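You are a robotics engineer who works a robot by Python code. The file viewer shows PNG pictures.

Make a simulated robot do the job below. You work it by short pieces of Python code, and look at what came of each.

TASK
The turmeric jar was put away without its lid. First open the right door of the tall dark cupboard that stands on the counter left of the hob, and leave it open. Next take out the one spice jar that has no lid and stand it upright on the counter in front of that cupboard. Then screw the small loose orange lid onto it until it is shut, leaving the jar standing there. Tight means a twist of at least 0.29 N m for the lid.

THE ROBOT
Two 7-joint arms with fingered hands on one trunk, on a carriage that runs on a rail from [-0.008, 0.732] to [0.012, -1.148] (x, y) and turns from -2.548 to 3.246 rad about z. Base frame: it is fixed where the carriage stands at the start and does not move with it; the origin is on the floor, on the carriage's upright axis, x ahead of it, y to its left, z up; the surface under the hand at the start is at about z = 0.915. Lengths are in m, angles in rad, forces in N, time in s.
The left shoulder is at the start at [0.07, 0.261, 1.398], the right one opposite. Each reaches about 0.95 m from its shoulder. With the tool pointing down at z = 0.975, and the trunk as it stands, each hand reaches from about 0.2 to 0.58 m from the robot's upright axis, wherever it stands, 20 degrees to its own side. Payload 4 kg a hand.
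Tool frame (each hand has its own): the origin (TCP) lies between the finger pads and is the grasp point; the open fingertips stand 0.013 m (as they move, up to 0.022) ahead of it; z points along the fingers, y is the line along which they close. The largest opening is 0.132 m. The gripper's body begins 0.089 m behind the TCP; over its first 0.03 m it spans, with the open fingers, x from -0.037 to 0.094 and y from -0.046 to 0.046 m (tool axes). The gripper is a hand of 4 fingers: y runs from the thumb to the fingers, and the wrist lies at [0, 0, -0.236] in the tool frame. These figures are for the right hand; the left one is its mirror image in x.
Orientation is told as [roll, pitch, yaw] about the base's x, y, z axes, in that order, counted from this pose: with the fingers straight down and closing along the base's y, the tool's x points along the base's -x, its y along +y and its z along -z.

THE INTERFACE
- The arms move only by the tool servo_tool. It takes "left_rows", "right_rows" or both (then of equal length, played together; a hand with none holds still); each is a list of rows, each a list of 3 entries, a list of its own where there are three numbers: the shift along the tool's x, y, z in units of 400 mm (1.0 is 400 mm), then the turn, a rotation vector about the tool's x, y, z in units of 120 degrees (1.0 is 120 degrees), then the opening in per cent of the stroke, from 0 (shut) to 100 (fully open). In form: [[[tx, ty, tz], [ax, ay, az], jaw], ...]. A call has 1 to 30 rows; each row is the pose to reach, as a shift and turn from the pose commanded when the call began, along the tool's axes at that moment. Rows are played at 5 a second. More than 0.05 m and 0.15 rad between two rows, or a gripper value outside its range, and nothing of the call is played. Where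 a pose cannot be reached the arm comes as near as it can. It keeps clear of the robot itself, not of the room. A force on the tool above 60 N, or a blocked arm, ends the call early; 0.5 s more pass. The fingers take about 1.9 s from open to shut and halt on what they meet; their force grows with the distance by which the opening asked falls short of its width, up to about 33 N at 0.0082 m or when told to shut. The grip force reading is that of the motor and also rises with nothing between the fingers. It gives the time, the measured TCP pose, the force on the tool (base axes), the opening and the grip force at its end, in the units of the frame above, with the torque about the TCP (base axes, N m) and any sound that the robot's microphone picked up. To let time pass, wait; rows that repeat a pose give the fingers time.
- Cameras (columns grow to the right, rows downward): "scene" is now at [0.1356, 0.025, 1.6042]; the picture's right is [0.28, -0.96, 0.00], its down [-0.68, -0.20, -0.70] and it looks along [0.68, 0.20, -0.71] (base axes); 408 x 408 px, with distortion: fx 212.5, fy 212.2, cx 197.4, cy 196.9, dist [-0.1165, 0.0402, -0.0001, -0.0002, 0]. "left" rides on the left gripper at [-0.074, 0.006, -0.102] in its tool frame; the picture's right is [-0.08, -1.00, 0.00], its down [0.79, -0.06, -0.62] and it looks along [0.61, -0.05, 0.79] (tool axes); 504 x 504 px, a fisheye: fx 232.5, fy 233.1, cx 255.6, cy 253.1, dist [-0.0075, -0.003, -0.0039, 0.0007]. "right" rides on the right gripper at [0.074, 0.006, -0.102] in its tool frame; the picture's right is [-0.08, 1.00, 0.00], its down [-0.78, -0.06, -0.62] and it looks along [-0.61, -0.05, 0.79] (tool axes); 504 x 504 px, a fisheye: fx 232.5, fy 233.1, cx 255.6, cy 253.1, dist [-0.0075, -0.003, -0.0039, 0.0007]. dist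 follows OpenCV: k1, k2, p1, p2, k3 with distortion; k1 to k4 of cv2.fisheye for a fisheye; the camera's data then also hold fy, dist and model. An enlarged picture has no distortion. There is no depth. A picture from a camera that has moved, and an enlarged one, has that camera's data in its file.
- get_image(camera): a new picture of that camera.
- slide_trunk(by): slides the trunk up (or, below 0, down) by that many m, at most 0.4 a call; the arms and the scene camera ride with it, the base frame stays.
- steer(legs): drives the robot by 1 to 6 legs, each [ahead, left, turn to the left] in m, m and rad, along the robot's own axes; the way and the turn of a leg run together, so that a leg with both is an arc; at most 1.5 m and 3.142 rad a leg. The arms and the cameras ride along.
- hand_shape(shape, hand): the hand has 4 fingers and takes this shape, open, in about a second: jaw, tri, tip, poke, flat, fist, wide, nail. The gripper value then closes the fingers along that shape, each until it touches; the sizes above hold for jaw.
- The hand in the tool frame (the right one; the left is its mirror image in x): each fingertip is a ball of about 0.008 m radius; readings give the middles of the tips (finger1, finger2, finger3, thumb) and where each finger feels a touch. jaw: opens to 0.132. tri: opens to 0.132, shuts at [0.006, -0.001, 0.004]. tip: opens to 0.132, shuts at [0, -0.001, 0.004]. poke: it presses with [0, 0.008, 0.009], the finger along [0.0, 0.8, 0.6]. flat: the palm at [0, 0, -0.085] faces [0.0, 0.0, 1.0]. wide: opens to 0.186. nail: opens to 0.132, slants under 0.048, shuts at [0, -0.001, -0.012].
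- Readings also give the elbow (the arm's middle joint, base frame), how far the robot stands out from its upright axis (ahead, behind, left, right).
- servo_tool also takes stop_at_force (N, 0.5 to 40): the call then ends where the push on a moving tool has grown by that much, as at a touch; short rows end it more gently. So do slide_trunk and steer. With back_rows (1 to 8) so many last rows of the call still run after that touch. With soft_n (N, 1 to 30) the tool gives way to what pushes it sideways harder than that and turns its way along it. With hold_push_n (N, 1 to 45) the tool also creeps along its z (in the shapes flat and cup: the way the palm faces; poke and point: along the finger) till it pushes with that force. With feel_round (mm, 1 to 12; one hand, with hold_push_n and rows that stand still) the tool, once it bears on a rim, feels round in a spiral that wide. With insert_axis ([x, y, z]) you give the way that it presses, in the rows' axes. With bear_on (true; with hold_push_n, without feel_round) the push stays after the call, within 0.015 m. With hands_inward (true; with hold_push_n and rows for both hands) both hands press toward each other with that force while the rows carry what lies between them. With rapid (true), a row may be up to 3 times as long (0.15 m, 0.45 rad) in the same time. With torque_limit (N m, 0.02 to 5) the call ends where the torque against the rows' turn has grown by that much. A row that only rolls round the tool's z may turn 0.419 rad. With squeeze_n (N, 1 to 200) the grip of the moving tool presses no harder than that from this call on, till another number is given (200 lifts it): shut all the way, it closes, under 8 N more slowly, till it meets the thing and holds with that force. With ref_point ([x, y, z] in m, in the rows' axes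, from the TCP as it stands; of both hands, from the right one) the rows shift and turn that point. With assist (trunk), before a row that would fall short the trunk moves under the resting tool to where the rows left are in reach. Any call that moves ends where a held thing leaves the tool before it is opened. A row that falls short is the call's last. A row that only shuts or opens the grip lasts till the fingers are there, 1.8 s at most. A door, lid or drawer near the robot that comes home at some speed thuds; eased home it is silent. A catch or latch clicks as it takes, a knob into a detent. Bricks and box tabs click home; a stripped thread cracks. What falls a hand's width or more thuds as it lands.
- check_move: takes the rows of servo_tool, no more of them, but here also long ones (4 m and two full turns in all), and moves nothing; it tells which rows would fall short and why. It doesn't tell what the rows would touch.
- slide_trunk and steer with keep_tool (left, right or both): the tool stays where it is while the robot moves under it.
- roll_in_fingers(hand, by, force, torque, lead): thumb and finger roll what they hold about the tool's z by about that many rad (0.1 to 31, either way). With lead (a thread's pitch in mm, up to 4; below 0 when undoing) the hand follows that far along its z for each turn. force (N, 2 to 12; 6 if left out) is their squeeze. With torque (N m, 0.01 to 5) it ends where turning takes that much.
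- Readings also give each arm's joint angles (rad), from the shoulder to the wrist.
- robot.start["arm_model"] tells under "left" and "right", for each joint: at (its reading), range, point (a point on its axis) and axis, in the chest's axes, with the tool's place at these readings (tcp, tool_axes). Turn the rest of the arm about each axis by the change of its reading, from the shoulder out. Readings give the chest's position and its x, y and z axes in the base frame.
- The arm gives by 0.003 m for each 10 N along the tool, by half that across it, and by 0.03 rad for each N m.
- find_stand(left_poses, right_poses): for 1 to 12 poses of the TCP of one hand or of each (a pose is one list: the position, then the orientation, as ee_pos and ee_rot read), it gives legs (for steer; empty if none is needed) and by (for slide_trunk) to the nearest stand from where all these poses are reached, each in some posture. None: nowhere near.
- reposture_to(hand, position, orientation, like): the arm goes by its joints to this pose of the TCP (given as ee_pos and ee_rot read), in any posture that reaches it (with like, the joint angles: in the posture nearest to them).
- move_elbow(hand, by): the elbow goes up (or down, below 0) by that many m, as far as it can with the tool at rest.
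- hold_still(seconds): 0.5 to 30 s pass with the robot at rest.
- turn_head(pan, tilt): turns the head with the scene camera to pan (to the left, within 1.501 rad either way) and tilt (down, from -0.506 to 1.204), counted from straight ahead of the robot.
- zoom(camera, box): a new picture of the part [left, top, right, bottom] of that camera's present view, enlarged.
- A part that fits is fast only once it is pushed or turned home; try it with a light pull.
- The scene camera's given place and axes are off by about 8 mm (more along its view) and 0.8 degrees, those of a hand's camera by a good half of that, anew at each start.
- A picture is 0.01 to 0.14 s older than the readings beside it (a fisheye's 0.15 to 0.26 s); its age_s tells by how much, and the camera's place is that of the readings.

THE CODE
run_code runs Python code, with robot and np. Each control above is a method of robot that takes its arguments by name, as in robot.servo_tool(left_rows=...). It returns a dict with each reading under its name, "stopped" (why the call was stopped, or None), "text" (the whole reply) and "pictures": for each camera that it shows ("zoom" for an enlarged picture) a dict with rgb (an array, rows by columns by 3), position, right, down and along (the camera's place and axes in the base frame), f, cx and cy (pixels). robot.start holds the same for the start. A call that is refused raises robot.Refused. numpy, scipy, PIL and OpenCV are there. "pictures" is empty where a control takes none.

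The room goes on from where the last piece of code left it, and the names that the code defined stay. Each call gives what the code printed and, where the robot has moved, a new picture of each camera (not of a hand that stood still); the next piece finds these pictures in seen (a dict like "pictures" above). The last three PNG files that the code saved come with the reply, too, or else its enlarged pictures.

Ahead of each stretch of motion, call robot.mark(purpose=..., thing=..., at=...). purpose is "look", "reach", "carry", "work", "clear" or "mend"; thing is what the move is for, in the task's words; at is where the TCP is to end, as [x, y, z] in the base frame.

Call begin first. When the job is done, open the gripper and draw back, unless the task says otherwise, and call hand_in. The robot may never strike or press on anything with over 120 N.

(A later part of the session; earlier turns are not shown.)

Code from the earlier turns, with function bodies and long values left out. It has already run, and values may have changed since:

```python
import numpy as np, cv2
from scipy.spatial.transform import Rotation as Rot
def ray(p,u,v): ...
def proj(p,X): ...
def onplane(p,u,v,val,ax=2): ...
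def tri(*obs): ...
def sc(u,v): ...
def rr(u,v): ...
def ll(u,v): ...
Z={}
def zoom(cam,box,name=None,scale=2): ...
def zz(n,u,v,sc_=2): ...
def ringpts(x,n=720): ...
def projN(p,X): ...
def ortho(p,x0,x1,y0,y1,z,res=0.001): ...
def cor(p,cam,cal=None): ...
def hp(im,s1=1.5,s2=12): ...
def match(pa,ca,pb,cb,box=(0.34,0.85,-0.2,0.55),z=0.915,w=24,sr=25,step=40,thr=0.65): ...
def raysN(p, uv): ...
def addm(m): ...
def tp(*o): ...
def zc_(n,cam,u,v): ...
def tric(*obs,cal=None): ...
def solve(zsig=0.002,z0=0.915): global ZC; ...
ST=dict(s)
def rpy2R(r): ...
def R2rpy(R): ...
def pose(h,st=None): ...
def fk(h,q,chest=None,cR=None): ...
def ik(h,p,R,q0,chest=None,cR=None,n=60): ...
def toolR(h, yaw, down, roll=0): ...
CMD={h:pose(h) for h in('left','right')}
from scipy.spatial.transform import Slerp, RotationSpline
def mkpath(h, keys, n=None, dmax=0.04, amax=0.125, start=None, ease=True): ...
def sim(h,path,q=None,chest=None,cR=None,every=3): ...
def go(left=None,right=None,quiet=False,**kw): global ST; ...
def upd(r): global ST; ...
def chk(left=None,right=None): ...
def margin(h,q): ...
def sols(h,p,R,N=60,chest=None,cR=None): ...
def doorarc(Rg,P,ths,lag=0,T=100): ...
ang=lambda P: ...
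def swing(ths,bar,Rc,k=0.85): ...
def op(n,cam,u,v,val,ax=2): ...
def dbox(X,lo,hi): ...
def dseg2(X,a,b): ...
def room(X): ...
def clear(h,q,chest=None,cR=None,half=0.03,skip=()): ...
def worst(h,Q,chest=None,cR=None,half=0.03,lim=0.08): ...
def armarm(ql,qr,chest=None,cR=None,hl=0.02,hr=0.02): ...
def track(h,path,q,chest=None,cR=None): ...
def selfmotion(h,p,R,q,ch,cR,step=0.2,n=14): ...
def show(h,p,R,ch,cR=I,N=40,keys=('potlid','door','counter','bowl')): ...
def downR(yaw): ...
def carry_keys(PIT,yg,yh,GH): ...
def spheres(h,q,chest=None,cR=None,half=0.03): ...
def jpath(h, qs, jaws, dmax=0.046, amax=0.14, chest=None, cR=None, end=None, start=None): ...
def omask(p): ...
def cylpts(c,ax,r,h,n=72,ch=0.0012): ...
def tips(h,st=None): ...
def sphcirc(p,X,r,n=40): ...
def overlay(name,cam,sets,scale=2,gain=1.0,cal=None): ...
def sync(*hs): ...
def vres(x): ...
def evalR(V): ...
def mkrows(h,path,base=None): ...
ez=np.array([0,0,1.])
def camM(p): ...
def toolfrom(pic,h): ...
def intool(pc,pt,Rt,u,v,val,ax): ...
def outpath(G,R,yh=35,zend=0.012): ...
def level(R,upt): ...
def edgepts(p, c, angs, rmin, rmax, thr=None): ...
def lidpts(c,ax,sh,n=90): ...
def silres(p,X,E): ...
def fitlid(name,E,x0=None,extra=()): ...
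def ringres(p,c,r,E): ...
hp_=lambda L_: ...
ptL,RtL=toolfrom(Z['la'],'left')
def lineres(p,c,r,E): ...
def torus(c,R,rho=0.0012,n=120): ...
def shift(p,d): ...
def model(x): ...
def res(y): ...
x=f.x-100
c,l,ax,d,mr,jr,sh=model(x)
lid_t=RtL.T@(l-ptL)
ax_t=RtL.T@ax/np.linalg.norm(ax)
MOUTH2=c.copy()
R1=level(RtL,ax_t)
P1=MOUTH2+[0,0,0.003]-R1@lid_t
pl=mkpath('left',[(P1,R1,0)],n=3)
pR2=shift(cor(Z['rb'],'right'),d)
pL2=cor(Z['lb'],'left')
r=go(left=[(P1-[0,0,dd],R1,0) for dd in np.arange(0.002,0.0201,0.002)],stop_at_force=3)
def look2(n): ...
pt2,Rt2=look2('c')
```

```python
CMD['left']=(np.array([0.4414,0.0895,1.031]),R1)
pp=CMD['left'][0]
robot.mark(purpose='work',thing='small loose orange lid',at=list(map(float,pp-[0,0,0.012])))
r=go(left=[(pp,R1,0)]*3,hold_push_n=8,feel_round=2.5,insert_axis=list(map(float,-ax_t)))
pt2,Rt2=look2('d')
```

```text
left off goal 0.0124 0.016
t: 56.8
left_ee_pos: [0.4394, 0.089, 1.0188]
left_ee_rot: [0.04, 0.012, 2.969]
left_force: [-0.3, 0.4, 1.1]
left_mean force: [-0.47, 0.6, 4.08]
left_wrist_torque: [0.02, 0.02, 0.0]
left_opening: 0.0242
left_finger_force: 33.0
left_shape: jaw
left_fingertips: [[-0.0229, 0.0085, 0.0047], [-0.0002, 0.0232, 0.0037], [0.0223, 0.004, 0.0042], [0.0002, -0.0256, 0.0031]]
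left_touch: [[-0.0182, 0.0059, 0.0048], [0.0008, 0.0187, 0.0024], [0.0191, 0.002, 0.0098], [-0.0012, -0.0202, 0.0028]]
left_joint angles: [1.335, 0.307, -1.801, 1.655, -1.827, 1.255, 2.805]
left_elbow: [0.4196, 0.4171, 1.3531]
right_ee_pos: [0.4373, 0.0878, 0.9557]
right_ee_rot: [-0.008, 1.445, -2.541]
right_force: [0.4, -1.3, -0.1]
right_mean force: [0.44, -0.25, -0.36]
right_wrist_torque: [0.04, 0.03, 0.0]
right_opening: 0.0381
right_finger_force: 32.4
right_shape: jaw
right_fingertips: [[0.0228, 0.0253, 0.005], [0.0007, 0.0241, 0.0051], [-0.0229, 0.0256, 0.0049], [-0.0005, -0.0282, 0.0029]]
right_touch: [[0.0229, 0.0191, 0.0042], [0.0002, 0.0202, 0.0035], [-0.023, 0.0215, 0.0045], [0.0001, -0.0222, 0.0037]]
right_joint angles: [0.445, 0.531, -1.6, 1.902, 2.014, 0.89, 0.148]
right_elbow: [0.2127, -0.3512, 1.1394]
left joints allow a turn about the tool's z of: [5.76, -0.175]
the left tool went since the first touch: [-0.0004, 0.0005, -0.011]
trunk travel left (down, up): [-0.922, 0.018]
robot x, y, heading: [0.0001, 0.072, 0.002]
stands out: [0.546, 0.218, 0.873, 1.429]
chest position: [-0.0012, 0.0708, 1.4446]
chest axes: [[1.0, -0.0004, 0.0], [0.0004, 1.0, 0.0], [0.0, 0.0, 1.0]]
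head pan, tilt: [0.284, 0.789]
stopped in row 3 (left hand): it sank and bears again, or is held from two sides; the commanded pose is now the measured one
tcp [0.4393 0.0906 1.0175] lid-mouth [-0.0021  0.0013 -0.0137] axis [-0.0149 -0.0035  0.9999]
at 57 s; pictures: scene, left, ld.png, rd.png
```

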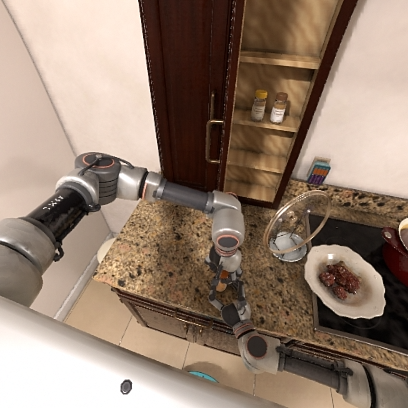

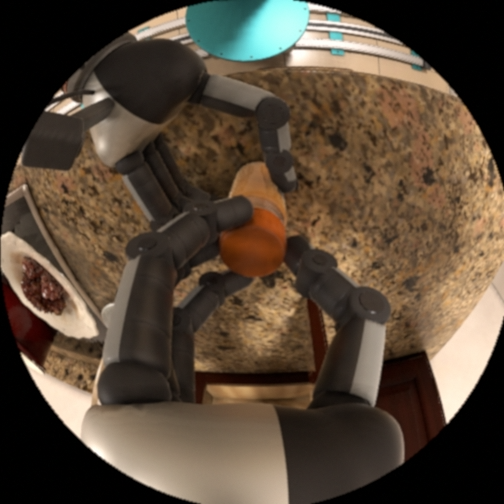

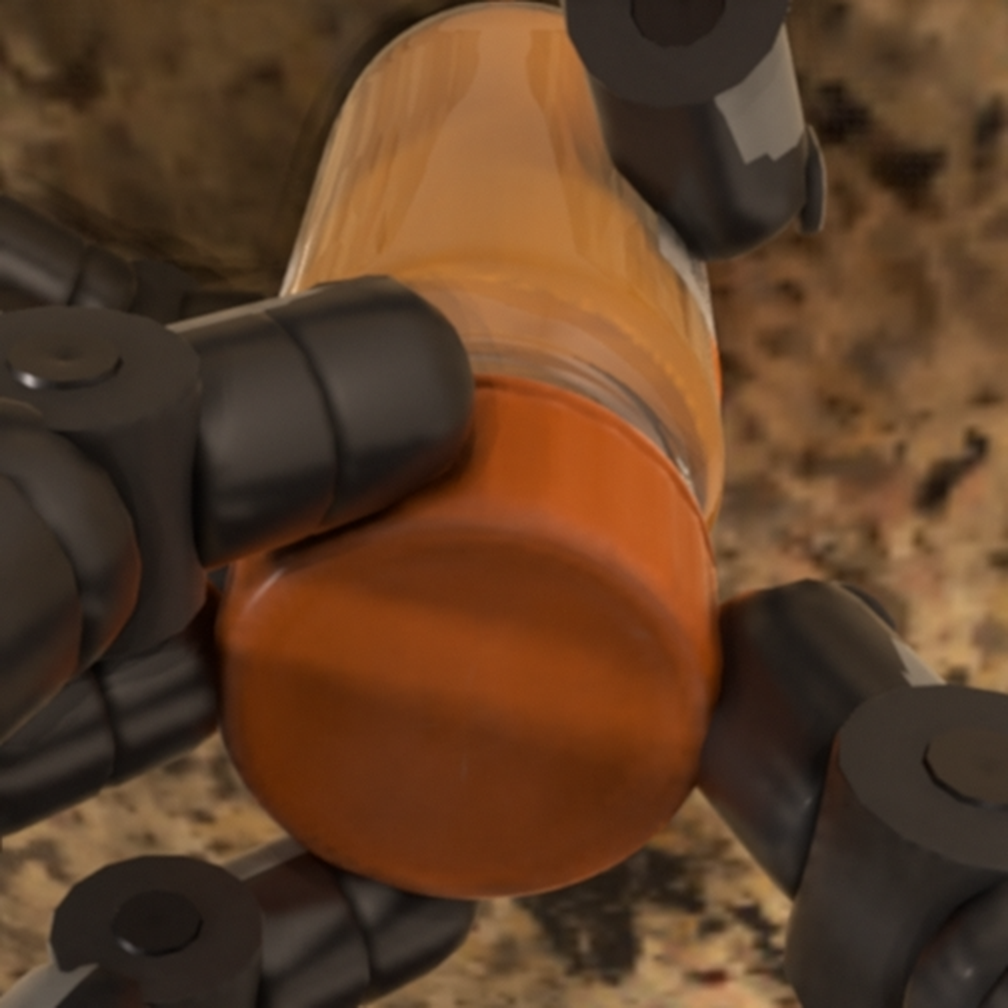

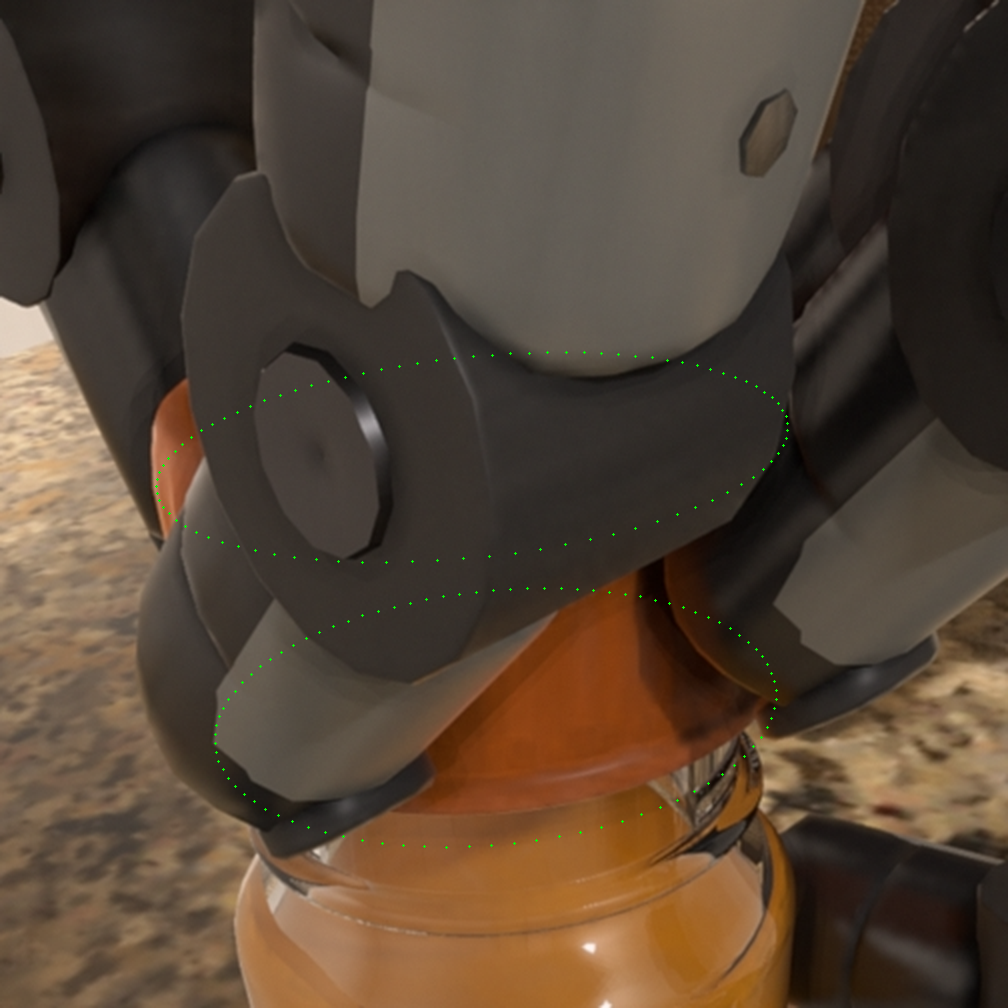

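```python
pm,Rm=pose('left');p0=(pm+pt2)/2;CMD['left']=(p0,Rt2)
def turnpath(ths,lead=0.0):
    p0,R0_=CMD['left'];L_=p0+R0_@lid_t;Rl=level(R0_,ax_t);out=[]
    for i,t in enumerate(ths):
        Rb=Slerp([0,1],Rot.from_matrix([R0_,Rl]))(min(1,(i+1)/3)).as_matrix()
        R=Rot.from_euler('z',-t).as_matrix()@Rb
        out.append((L_-R@lid_t-ez*lead*t/(2*np.pi),R,0))
    return out
ths=np.cumsum(np.r_[0.05,0.09,np.full(27,0.12),0.08])
tpth=turnpath(ths)
Q,E=track('left',turnpath(np.arange(0.1,5.7,0.1),0.003),np.array(ST['left_joint angles']))
print(Q[-1].round(2),E,worst('left',Q,half=0.02),min(armarm(q,ST['right_joint angles'],hr=0.02) for q in Q))
c_=robot.check_move(left_rows=mkrows('left',turnpath(np.arange(0.2,5.7,0.2),0.003)));print(c_['text'])
LOG=[]
def rep(r):
    pm,Rm=pose('left');print({k:r.get(k) for k in('stopped','t','left_ee_pos','left_ee_rot','left_force','left_wrist_torque','right_force','right_wrist_torque','left_opening','right_opening')},'q7',r['left_joint angles'][6],'lid',pm+Rm@lid_t)
    print([l for l in r['text'].split('\n') if 'sound' in l or 'heard' in l or 'click' in l or 'crack' in l or 'allow' in l])
if 'every row is in reach' in c_['text']:
    robot.mark(purpose='work',thing='small loose orange lid',at=list(map(float,tpth[-1][0]-[0,0,0.002])))
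    r=go(left=tpth,hold_push_n=4,torque_limit=0.15)
    pt2,Rt2=look2('e')
```

```text
[ 1.55  0.22 -2.09  1.65 -1.67  1.   -2.73] 9.906192676024974e-05 {'door': (0.026, 'fore', 8)} (0.014, 'fing', 'fing')
every row is in reach
left fingertips at the last pose, as now bent (base frame): [[0.425, 0.07, 1.011], [0.453, 0.067, 1.013], [0.464, 0.095, 1.012], [0.429, 0.11, 1.012]]
left off goal 0.0019 0.011
t: 63.3
left_ee_pos: [0.4414, 0.0921, 1.0166]
left_ee_rot: [0.046, 0.008, -0.489]
left_force: [-4.6, -0.5, 4.0]
left_wrist_torque: [0.01, 0.16, 0.01]
left_opening: 0.0239
left_finger_force: 33.1
left_shape: jaw
left_fingertips: [[-0.0229, 0.0085, 0.0047], [-0.0002, 0.0232, 0.0037], [0.0223, 0.004, 0.0042], [0.0002, -0.0256, 0.0031]]
left_touch: [[-0.0186, 0.0061, 0.0055], [0.001, 0.0183, 0.0024], [0.0183, 0.0021, 0.0099], [-0.0012, -0.02, 0.003]]
left_joint angles: [1.454, 0.216, -1.963, 1.614, -1.735, 1.204, -0.604]
left_elbow: [0.4362, 0.3851, 1.3913]
right_ee_pos: [0.4378, 0.0873, 0.9566]
right_ee_rot: [-0.007, 1.446, -2.543]
right_force: [2.3, 2.6, -0.3]
right_wrist_torque: [0.05, 0.07, -0.01]
right_opening: 0.0379
right_finger_force: 33.1
right_shape: jaw
right_fingertips: [[0.0228, 0.0253, 0.005], [0.0007, 0.0241, 0.0051], [-0.0232, 0.0249, 0.0056], [-0.0005, -0.0282, 0.0029]]
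right_touch: [[0.0229, 0.0188, 0.0042], [0.0006, 0.0201, 0.0029], [-0.0233, 0.02, 0.0042], [-0.0008, -0.0219, 0.0042]]
right_joint angles: [0.447, 0.531, -1.599, 1.901, 2.018, 0.89, 0.148]
right_elbow: [0.2158, -0.3521, 1.1382]
left joints allow a turn about the tool's z of: [2.269, -3.665]
trunk travel left (down, up): [-0.922, 0.018]
robot x, y, heading: [0.0001, 0.072, 0.002]
stands out: [0.544, 0.219, 0.873, 1.429]
chest position: [-0.0017, 0.0708, 1.4447]
chest axes: [[1.0, -0.0004, 0.0003], [0.0004, 1.0, 0.0], [-0.0003, 0.0, 1.0]]
head pan, tilt: [0.284, 0.789]
tcp [0.4408 0.0922 1.017 ] lid-mouth [-0.0035 -0.0002 -0.0142] axis [ 0.0115 -0.0045  0.9999]
at 63 s; pictures: scene, left, le.png, re.png
```

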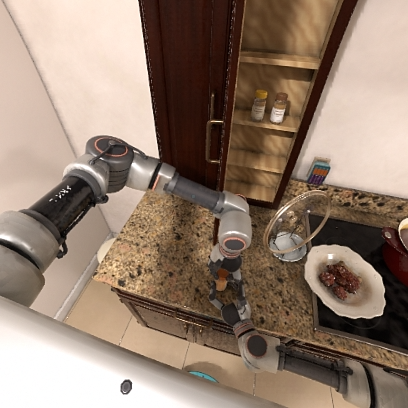

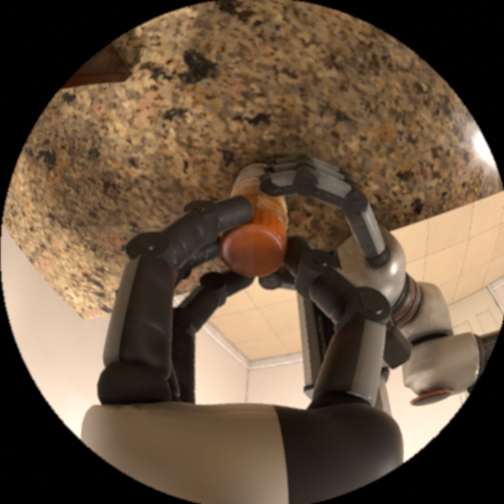

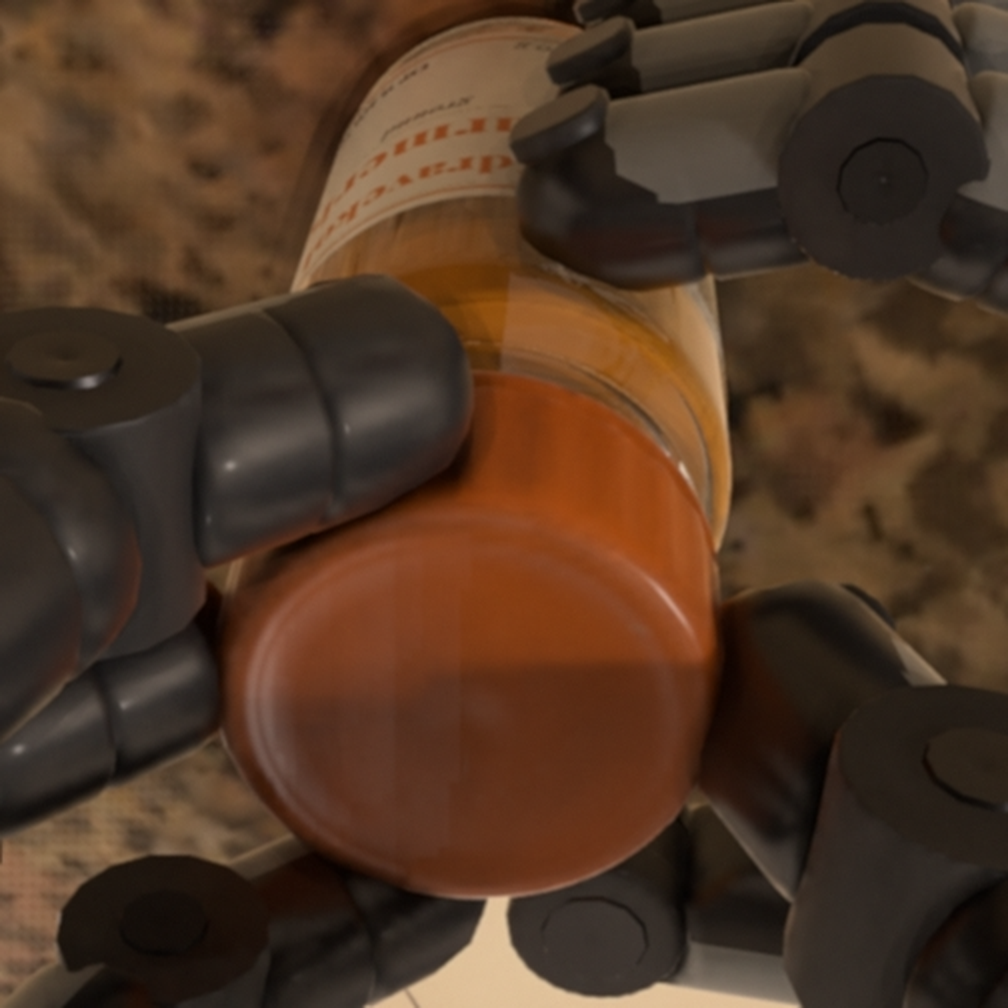

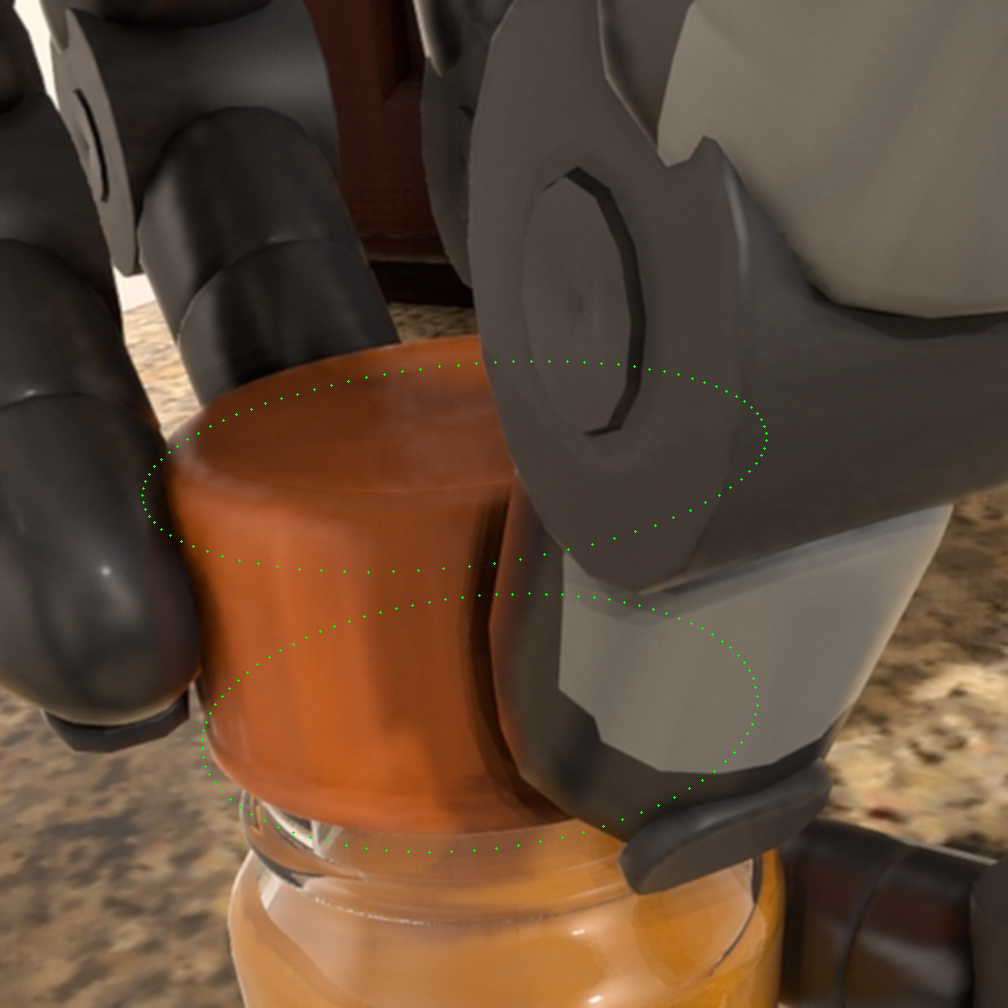

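```python
CMD['left']=((pose('left')[0]+pt2)/2,tpth[-1][1])
ths=np.cumsum(np.full(29,0.075))
tpth=[(p+np.array([-0.001,-0.0004,0])*min(1,(i+1)/4),R,j) for i,(p,R,j) in enumerate(turnpath(ths))]
robot.mark(purpose='work',thing='small loose orange lid',at=list(map(float,tpth[-1][0]-[0,0,0.001])))
r=go(left=tpth,hold_push_n=4,torque_limit=0.15)
pt2,Rt2=look2('f')
```

```text
left off goal 0.0035 1.164
t: 66.7
left_ee_pos: [0.4422, 0.0896, 1.0165]
left_ee_rot: [0.042, 0.006, -1.504]
left_force: [0.2, 0.9, 0.6]
left_wrist_torque: [0.05, 0.08, 0.06]
left_opening: 0.0238
left_finger_force: 33.3
left_shape: jaw
left_fingertips: [[-0.0229, 0.0085, 0.0047], [0.0002, 0.0243, 0.0033], [0.0223, 0.004, 0.0042], [0.0002, -0.0256, 0.0031]]
left_touch: [[-0.0189, 0.0061, 0.005], [0.0003, 0.0185, 0.0036], [0.019, 0.0019, 0.01], [0.0001, -0.0199, 0.003]]
left_joint angles: [1.491, 0.22, -2.011, 1.648, -1.742, 1.127, -1.581]
left_elbow: [0.4359, 0.3839, 1.4023]
right_ee_pos: [0.4379, 0.0865, 0.9572]
right_ee_rot: [-0.01, 1.447, -2.555]
right_force: [0.9, -0.2, 0.3]
right_wrist_torque: [-0.03, 0.02, -0.08]
right_opening: 0.0376
right_finger_force: 33.2
right_shape: jaw
right_fingertips: [[0.0232, 0.024, 0.0056], [0.0007, 0.0241, 0.0051], [-0.0232, 0.0249, 0.0056], [-0.0005, -0.0282, 0.0029]]
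right_touch: [[0.0235, 0.019, 0.0043], [-0.0001, 0.0201, 0.0039], [-0.0236, 0.0201, 0.0043], [-0.0002, -0.022, 0.004]]
right_joint angles: [0.442, 0.529, -1.597, 1.901, 2.018, 0.897, 0.145]
right_elbow: [0.2117, -0.3525, 1.1391]
left joints allow a turn about the tool's z of: [1.396, -4.712]
trunk travel left (down, up): [-0.922, 0.018]
robot x, y, heading: [0.0001, 0.072, 0.002]
stands out: [0.538, 0.218, 0.873, 1.429]
chest position: [-0.0014, 0.0707, 1.4446]
chest axes: [[1.0, -0.0005, 0.0001], [0.0005, 1.0, 0.0], [-0.0001, 0.0, 1.0]]
head pan, tilt: [0.284, 0.789]
stopped in row 15 (left hand): the torque grew by the amount asked; the commanded pose is now the measured one
tcp [0.4407 0.0913 1.0161] lid-mouth [-0.0039  0.0008 -0.0151] axis [ 0.0058 -0.0062  1.    ]
at 67 s; pictures: scene, left, lf.png, rf.png
```

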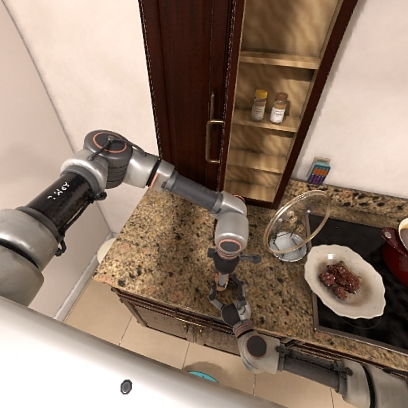

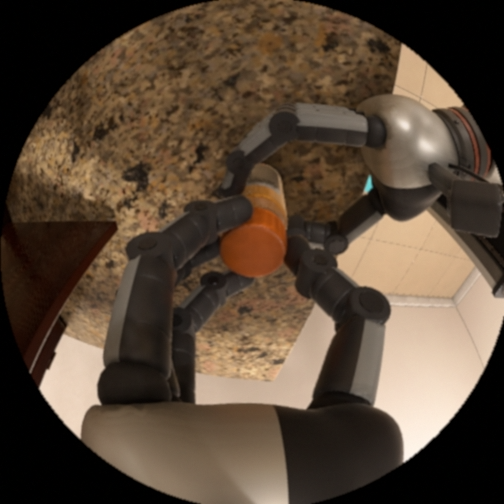

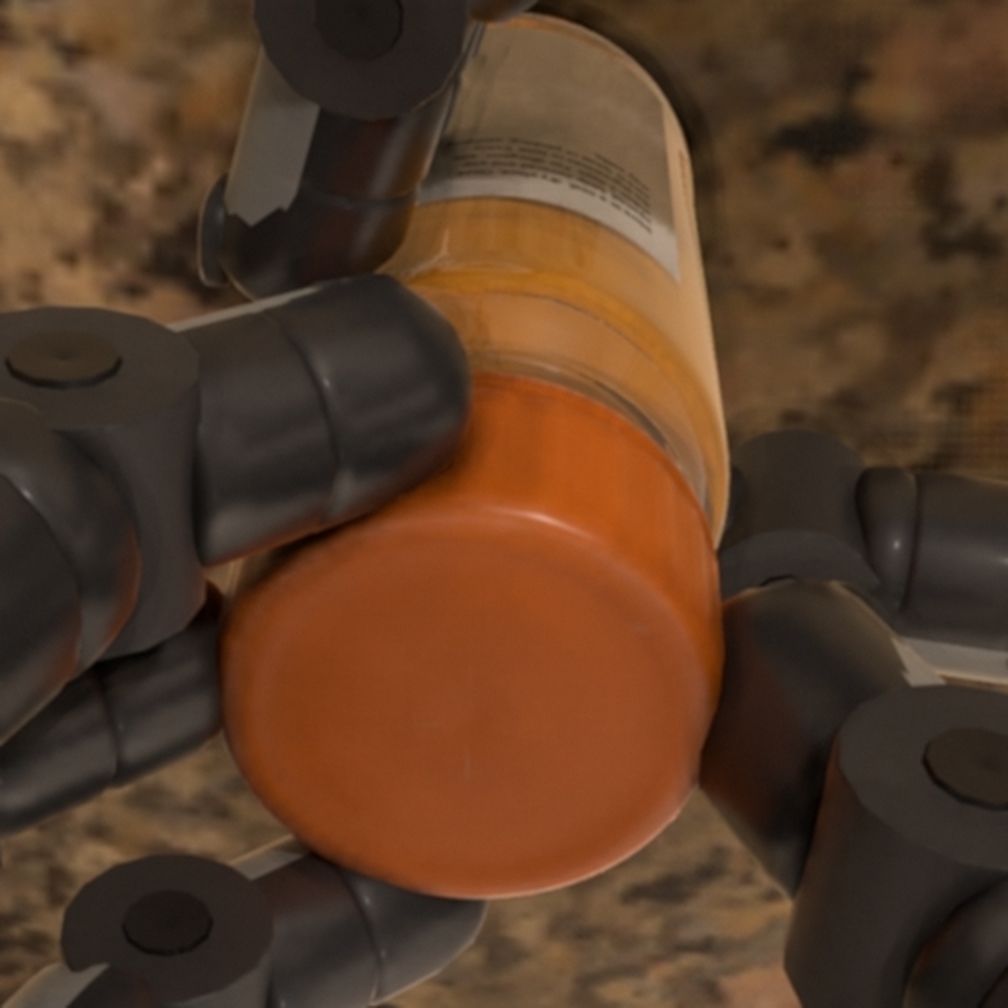

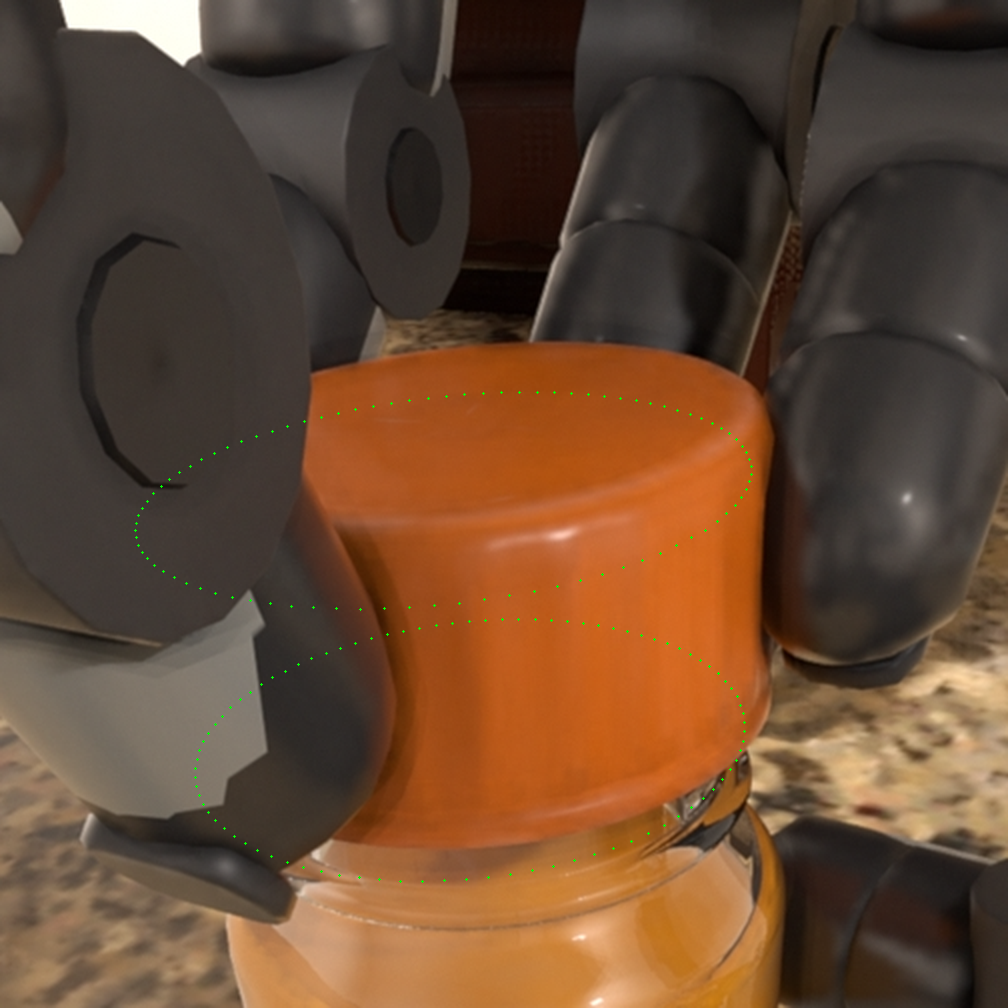

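```python
zoom('right',[190,120,380,320],'rj7')
CMD['left']=((pose('left')[0]+pt2)/2,Rt2)
def turn_only(ths):
    p0,R0_=CMD['left'];L_=p0+R0_@lid_t
    return [(L_-Rot.from_euler('z',-t).as_matrix()@R0_@lid_t,Rot.from_euler('z',-t).as_matrix()@R0_,0) for t in ths]
tpth=turn_only(np.cumsum(np.full(30,0.02)))
r=go(left=tpth,hold_push_n=4,torque_limit=0.33)
zoom('right',[190,120,380,320],'rj8')
zoom('left',[195,165,320,290],'lg')
```

```text
left off goal 0.0010 0.365
t: 71.8
left_ee_pos: [0.4417, 0.0895, 1.0162]
left_ee_rot: [0.038, 0.001, -1.741]
left_force: [-0.2, -0.4, 0.9]
left_wrist_torque: [0.06, -0.03, 0.24]
left_opening: 0.0238
left_finger_force: 32.8
left_shape: jaw
left_fingertips: [[-0.0234, 0.0094, 0.0046], [0.0002, 0.0243, 0.0033], [0.0231, 0.0029, 0.0038], [0.0002, -0.0256, 0.0031]]
left_touch: [[-0.0183, 0.0057, 0.0046], [0.0, 0.0186, 0.0018], [0.0182, 0.0007, 0.0102], [-0.0005, -0.02, 0.0036]]
left_joint angles: [1.494, 0.223, -2.019, 1.653, -1.737, 1.108, -1.82]
left_elbow: [0.4386, 0.3837, 1.4016]
right_ee_pos: [0.438, 0.0861, 0.9571]
right_ee_rot: [-0.017, 1.445, -2.576]
right_force: [-0.1, -0.8, -0.4]
right_wrist_torque: [-0.03, 0.03, -0.24]
right_opening: 0.0378
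right_finger_force: 33.0
right_shape: jaw
right_fingertips: [[0.023, 0.0238, 0.0048], [-0.0007, 0.0238, 0.0044], [-0.023, 0.0247, 0.004], [-0.0003, -0.0289, 0.0031]]
right_touch: [[0.023, 0.0196, 0.0025], [-0.0005, 0.0187, 0.0035], [-0.0226, 0.0198, 0.004], [-0.0004, -0.0229, 0.0044]]
right_joint angles: [0.435, 0.524, -1.592, 1.902, 2.025, 0.915, 0.134]
right_elbow: [0.2102, -0.3536, 1.139]
left joints allow a turn about the tool's z of: [1.047, -5.411]
trunk travel left (down, up): [-0.922, 0.018]
robot x, y, heading: [0.0001, 0.072, 0.002]
stands out: [0.538, 0.219, 0.873, 1.429]
chest position: [-0.0013, 0.0708, 1.4446]
chest axes: [[1.0, -0.0004, 0.0], [0.0004, 1.0, -0.0001], [0.0, 0.0001, 1.0]]
head pan, tilt: [0.284, 0.789]
stopped in row 15 (left hand): the torque grew by the amount asked; the commanded pose is now the measured one
at 72 s; pictures: scene, left, rj7.png, rj8.png, lg.png
```

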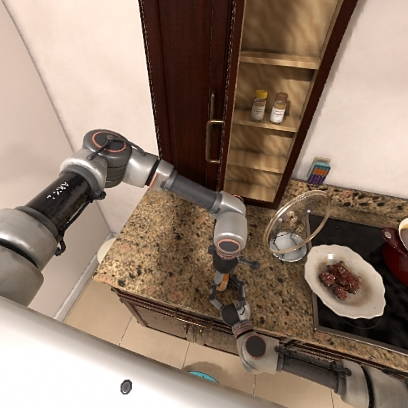

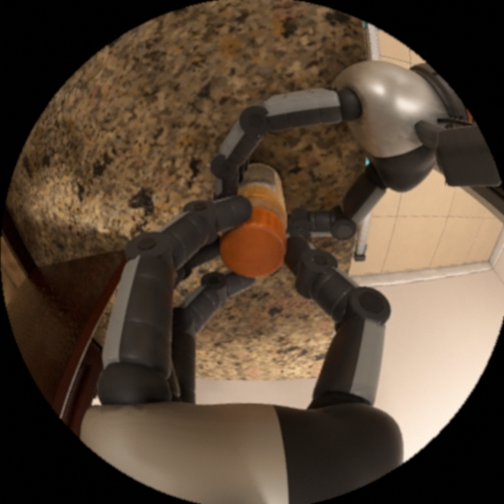

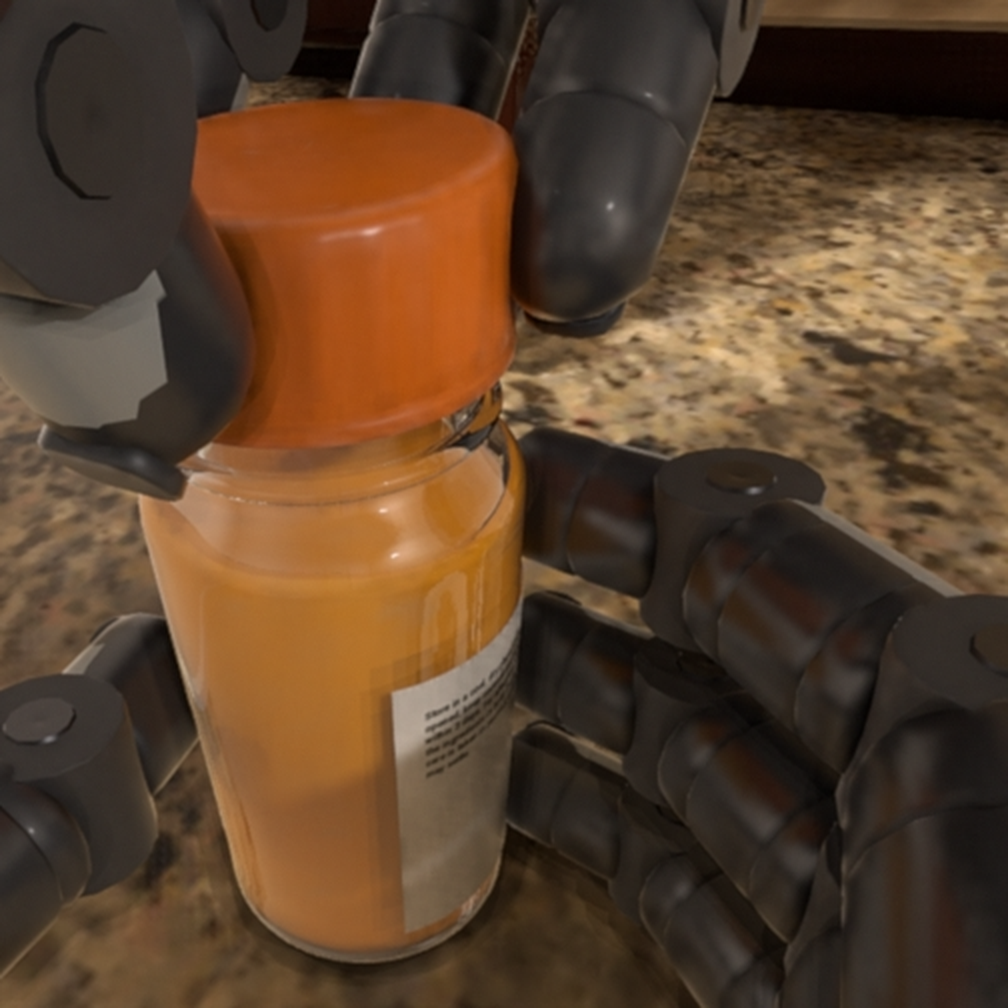

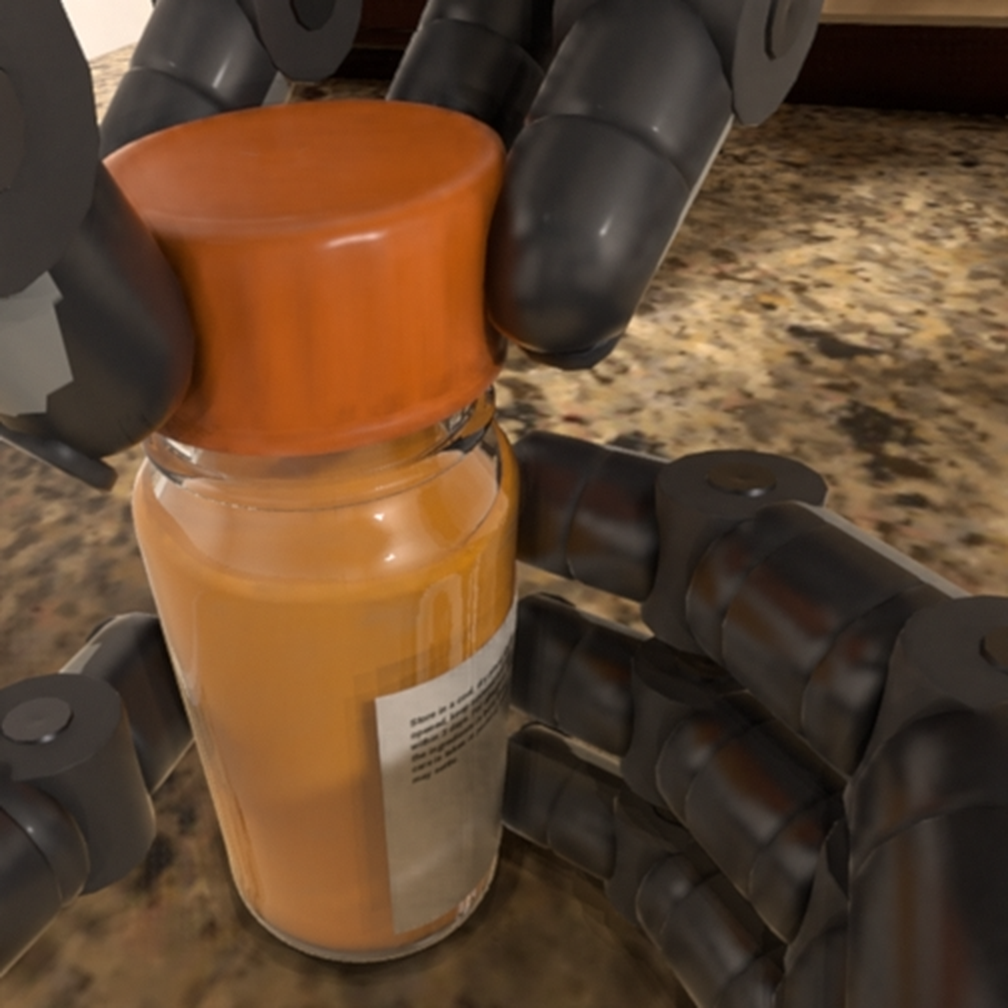

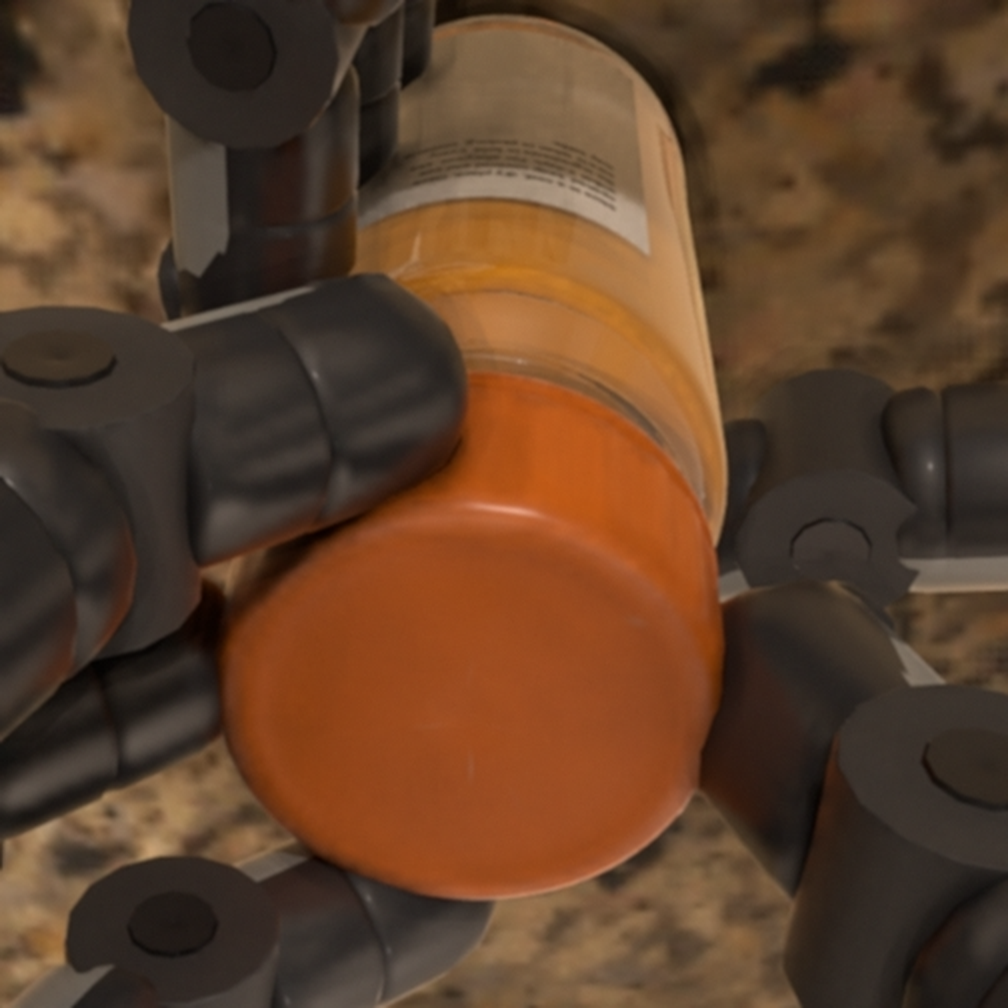

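```python
pt2,Rt2=toolfrom(Z['lg'],'left');CMD['left']=((pose('left')[0]+pt2)/2,Rt2)
tpth=turn_only([0.015,0.03,0.045,0.055,0.055,0.055])
r=go(left=tpth,torque_limit=0.32)
```

```text
left off goal 0.0024 0.006
t: 73.8
left_ee_pos: [0.4398, 0.0893, 1.0168]
left_ee_rot: [0.043, -0.001, -1.8]
left_force: [1.1, 0.7, 2.3]
left_mean force: [0.16, 0.27, 3.09]
left_wrist_torque: [0.1, -0.02, 0.4]
left_opening: 0.0236
left_finger_force: 32.8
left_shape: jaw
left_fingertips: [[-0.0234, 0.0094, 0.0046], [0.0006, 0.0235, 0.0024], [0.0225, 0.0018, 0.004], [0.0002, -0.0256, 0.0031]]
left_touch: [[-0.0192, 0.0061, 0.0047], [-0.0002, 0.0178, 0.0019], [0.0187, 0.0012, 0.01], [-0.0001, -0.0198, 0.0027]]
left_joint angles: [1.496, 0.225, -2.021, 1.656, -1.74, 1.1, -1.873]
left_elbow: [0.4376, 0.3891, 1.4028]
right_ee_pos: [0.4383, 0.0849, 0.9551]
right_ee_rot: [-0.013, 1.443, -2.577]
right_force: [0.9, -0.6, -0.2]
right_mean force: [-0.14, -0.3, -0.08]
right_wrist_torque: [-0.02, 0.04, -0.47]
right_opening: 0.0378
right_finger_force: 33.1
right_shape: jaw
right_fingertips: [[0.023, 0.0238, 0.0048], [-0.0007, 0.0238, 0.0044], [-0.023, 0.0247, 0.004], [-0.0003, -0.0289, 0.0031]]
right_touch: [[0.0231, 0.0187, 0.0025], [0.0, 0.019, 0.0039], [-0.0232, 0.0183, 0.0039], [-0.0002, -0.0228, 0.004]]
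right_joint angles: [0.433, 0.522, -1.59, 1.901, 2.025, 0.918, 0.133]
right_elbow: [0.2119, -0.3507, 1.1376]
left joints allow a turn about the tool's z of: [1.047, -5.411]
trunk travel left (down, up): [-0.922, 0.018]
robot x, y, heading: [0.0001, 0.072, 0.002]
stands out: [0.537, 0.219, 0.873, 1.429]
chest position: [-0.0016, 0.0707, 1.4447]
chest axes: [[1.0, -0.0004, 0.0002], [0.0004, 1.0, 0.0], [-0.0002, 0.0, 1.0]]
head pan, tilt: [0.284, 0.789]
at 74 s; pictures: scene, left
```

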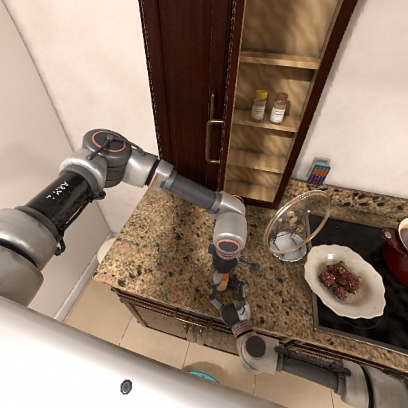

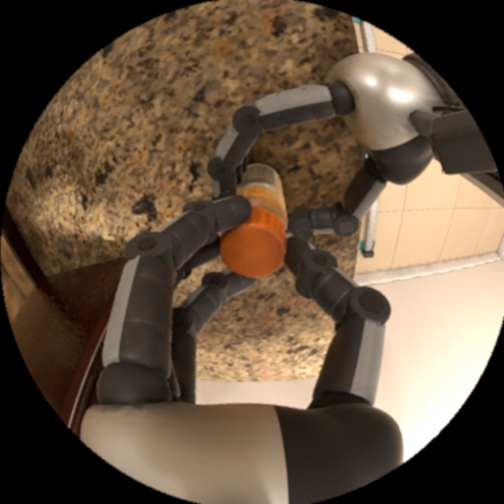

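```python
g=robot.get_image(camera='left');pt2,Rt2=toolfrom(g['pictures']['left'],'left')
CMD['left']=((pose('left')[0]+pt2)/2,tpth[-1][1]);p0,Rc=CMD['left']
op_=[(p0,Rc,44),(p0,Rc,44)]
away=mkpath('left',[(p0+[-0.002,0.002,0.04],Rc,48),(p0+[-0.018,0.08,0.095],downR(-92),75),([0.40,0.29,1.14],downR(-75),100)],start=(p0,Rc,44),dmax=0.035)
Q,E=track('left',away,np.array(ST['left_joint angles']));print(len(away),E,worst('left',Q,half=0.05),min(armarm(q,ST['right_joint angles'],hl=0.03,hr=0.02) for q in Q))
robot.mark(purpose='clear',thing='small loose orange lid',at=[0.40,0.29,1.14])
r=go(left=op_,quiet=True);print({k:r.get(k) for k in('stopped','left_opening','left_finger_force','left_touch','left_force','left_wrist_torque','right_wrist_torque')})
if r['left_opening']>0.05 and not r['stopped']:
    r=go(left=away)
    zoom('right',[190,120,380,320],'rj9')
```

```text
9 9.460826739019196e-06 {'door': (0.039, 'wrist', 3)} (0.039, 'fing', 'fing')
left off goal 0.0012 0.014
{'stopped': None, 'left_opening': 0.0593, 'left_finger_force': 0.1, 'left_touch': None, 'left_force': [0.5, 0.3, -0.2], 'left_wrist_torque': [0.04, -0.03, -0.01], 'right_wrist_torque': [-0.01, 0.03, 0.01]}
left off goal 0.0025 0.016
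t: 78.2
left_ee_pos: [0.402, 0.2909, 1.1387]
left_ee_rot: [-0.006, -0.004, -1.323]
left_force: [-0.2, 0.6, 0.3]
left_wrist_torque: [-0.02, 0.02, 0.01]
left_opening: 0.1159
left_finger_force: 0.2
left_shape: jaw
left_fingertips: [[-0.0232, 0.0718, 0.0052], [0.0006, 0.0683, 0.0045], [0.0224, 0.0691, 0.0044], [0.0, -0.0697, 0.0042]]
left_joint angles: [1.766, 0.866, -2.028, 2.112, -1.613, 1.239, -1.67]
left_elbow: [0.329, 0.5982, 1.4796]
right_ee_pos: [0.4382, 0.0854, 0.9551]
right_ee_rot: [-0.007, 1.443, -2.559]
right_force: [0.3, -0.6, -0.2]
right_wrist_torque: [-0.03, -0.04, 0.03]
right_opening: 0.0374
right_finger_force: 32.7
right_shape: jaw
right_fingertips: [[0.0224, 0.0255, 0.005], [0.0004, 0.0247, 0.0051], [-0.0229, 0.025, 0.0048], [-0.0002, -0.0276, 0.0028]]
right_touch: [[0.0235, 0.0191, 0.0041], [-0.0006, 0.0204, 0.0042], [-0.023, 0.0196, 0.0033], [0.0004, -0.0214, 0.0042]]
right_joint angles: [0.44, 0.527, -1.593, 1.902, 2.021, 0.906, 0.14]
right_elbow: [0.2115, -0.351, 1.139]
left joints allow a turn about the tool's z of: [1.222, -4.538]
trunk travel left (down, up): [-0.922, 0.018]
robot x, y, heading: [0.0001, 0.072, 0.002]
stands out: [0.514, 0.218, 0.873, 1.43]
chest position: [-0.0014, 0.071, 1.4447]
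chest axes: [[1.0, -0.0004, 0.0001], [0.0004, 1.0, -0.0002], [-0.0001, 0.0002, 1.0]]
head pan, tilt: [0.284, 0.789]
at 78 s; pictures: scene, left, rj9.png
```

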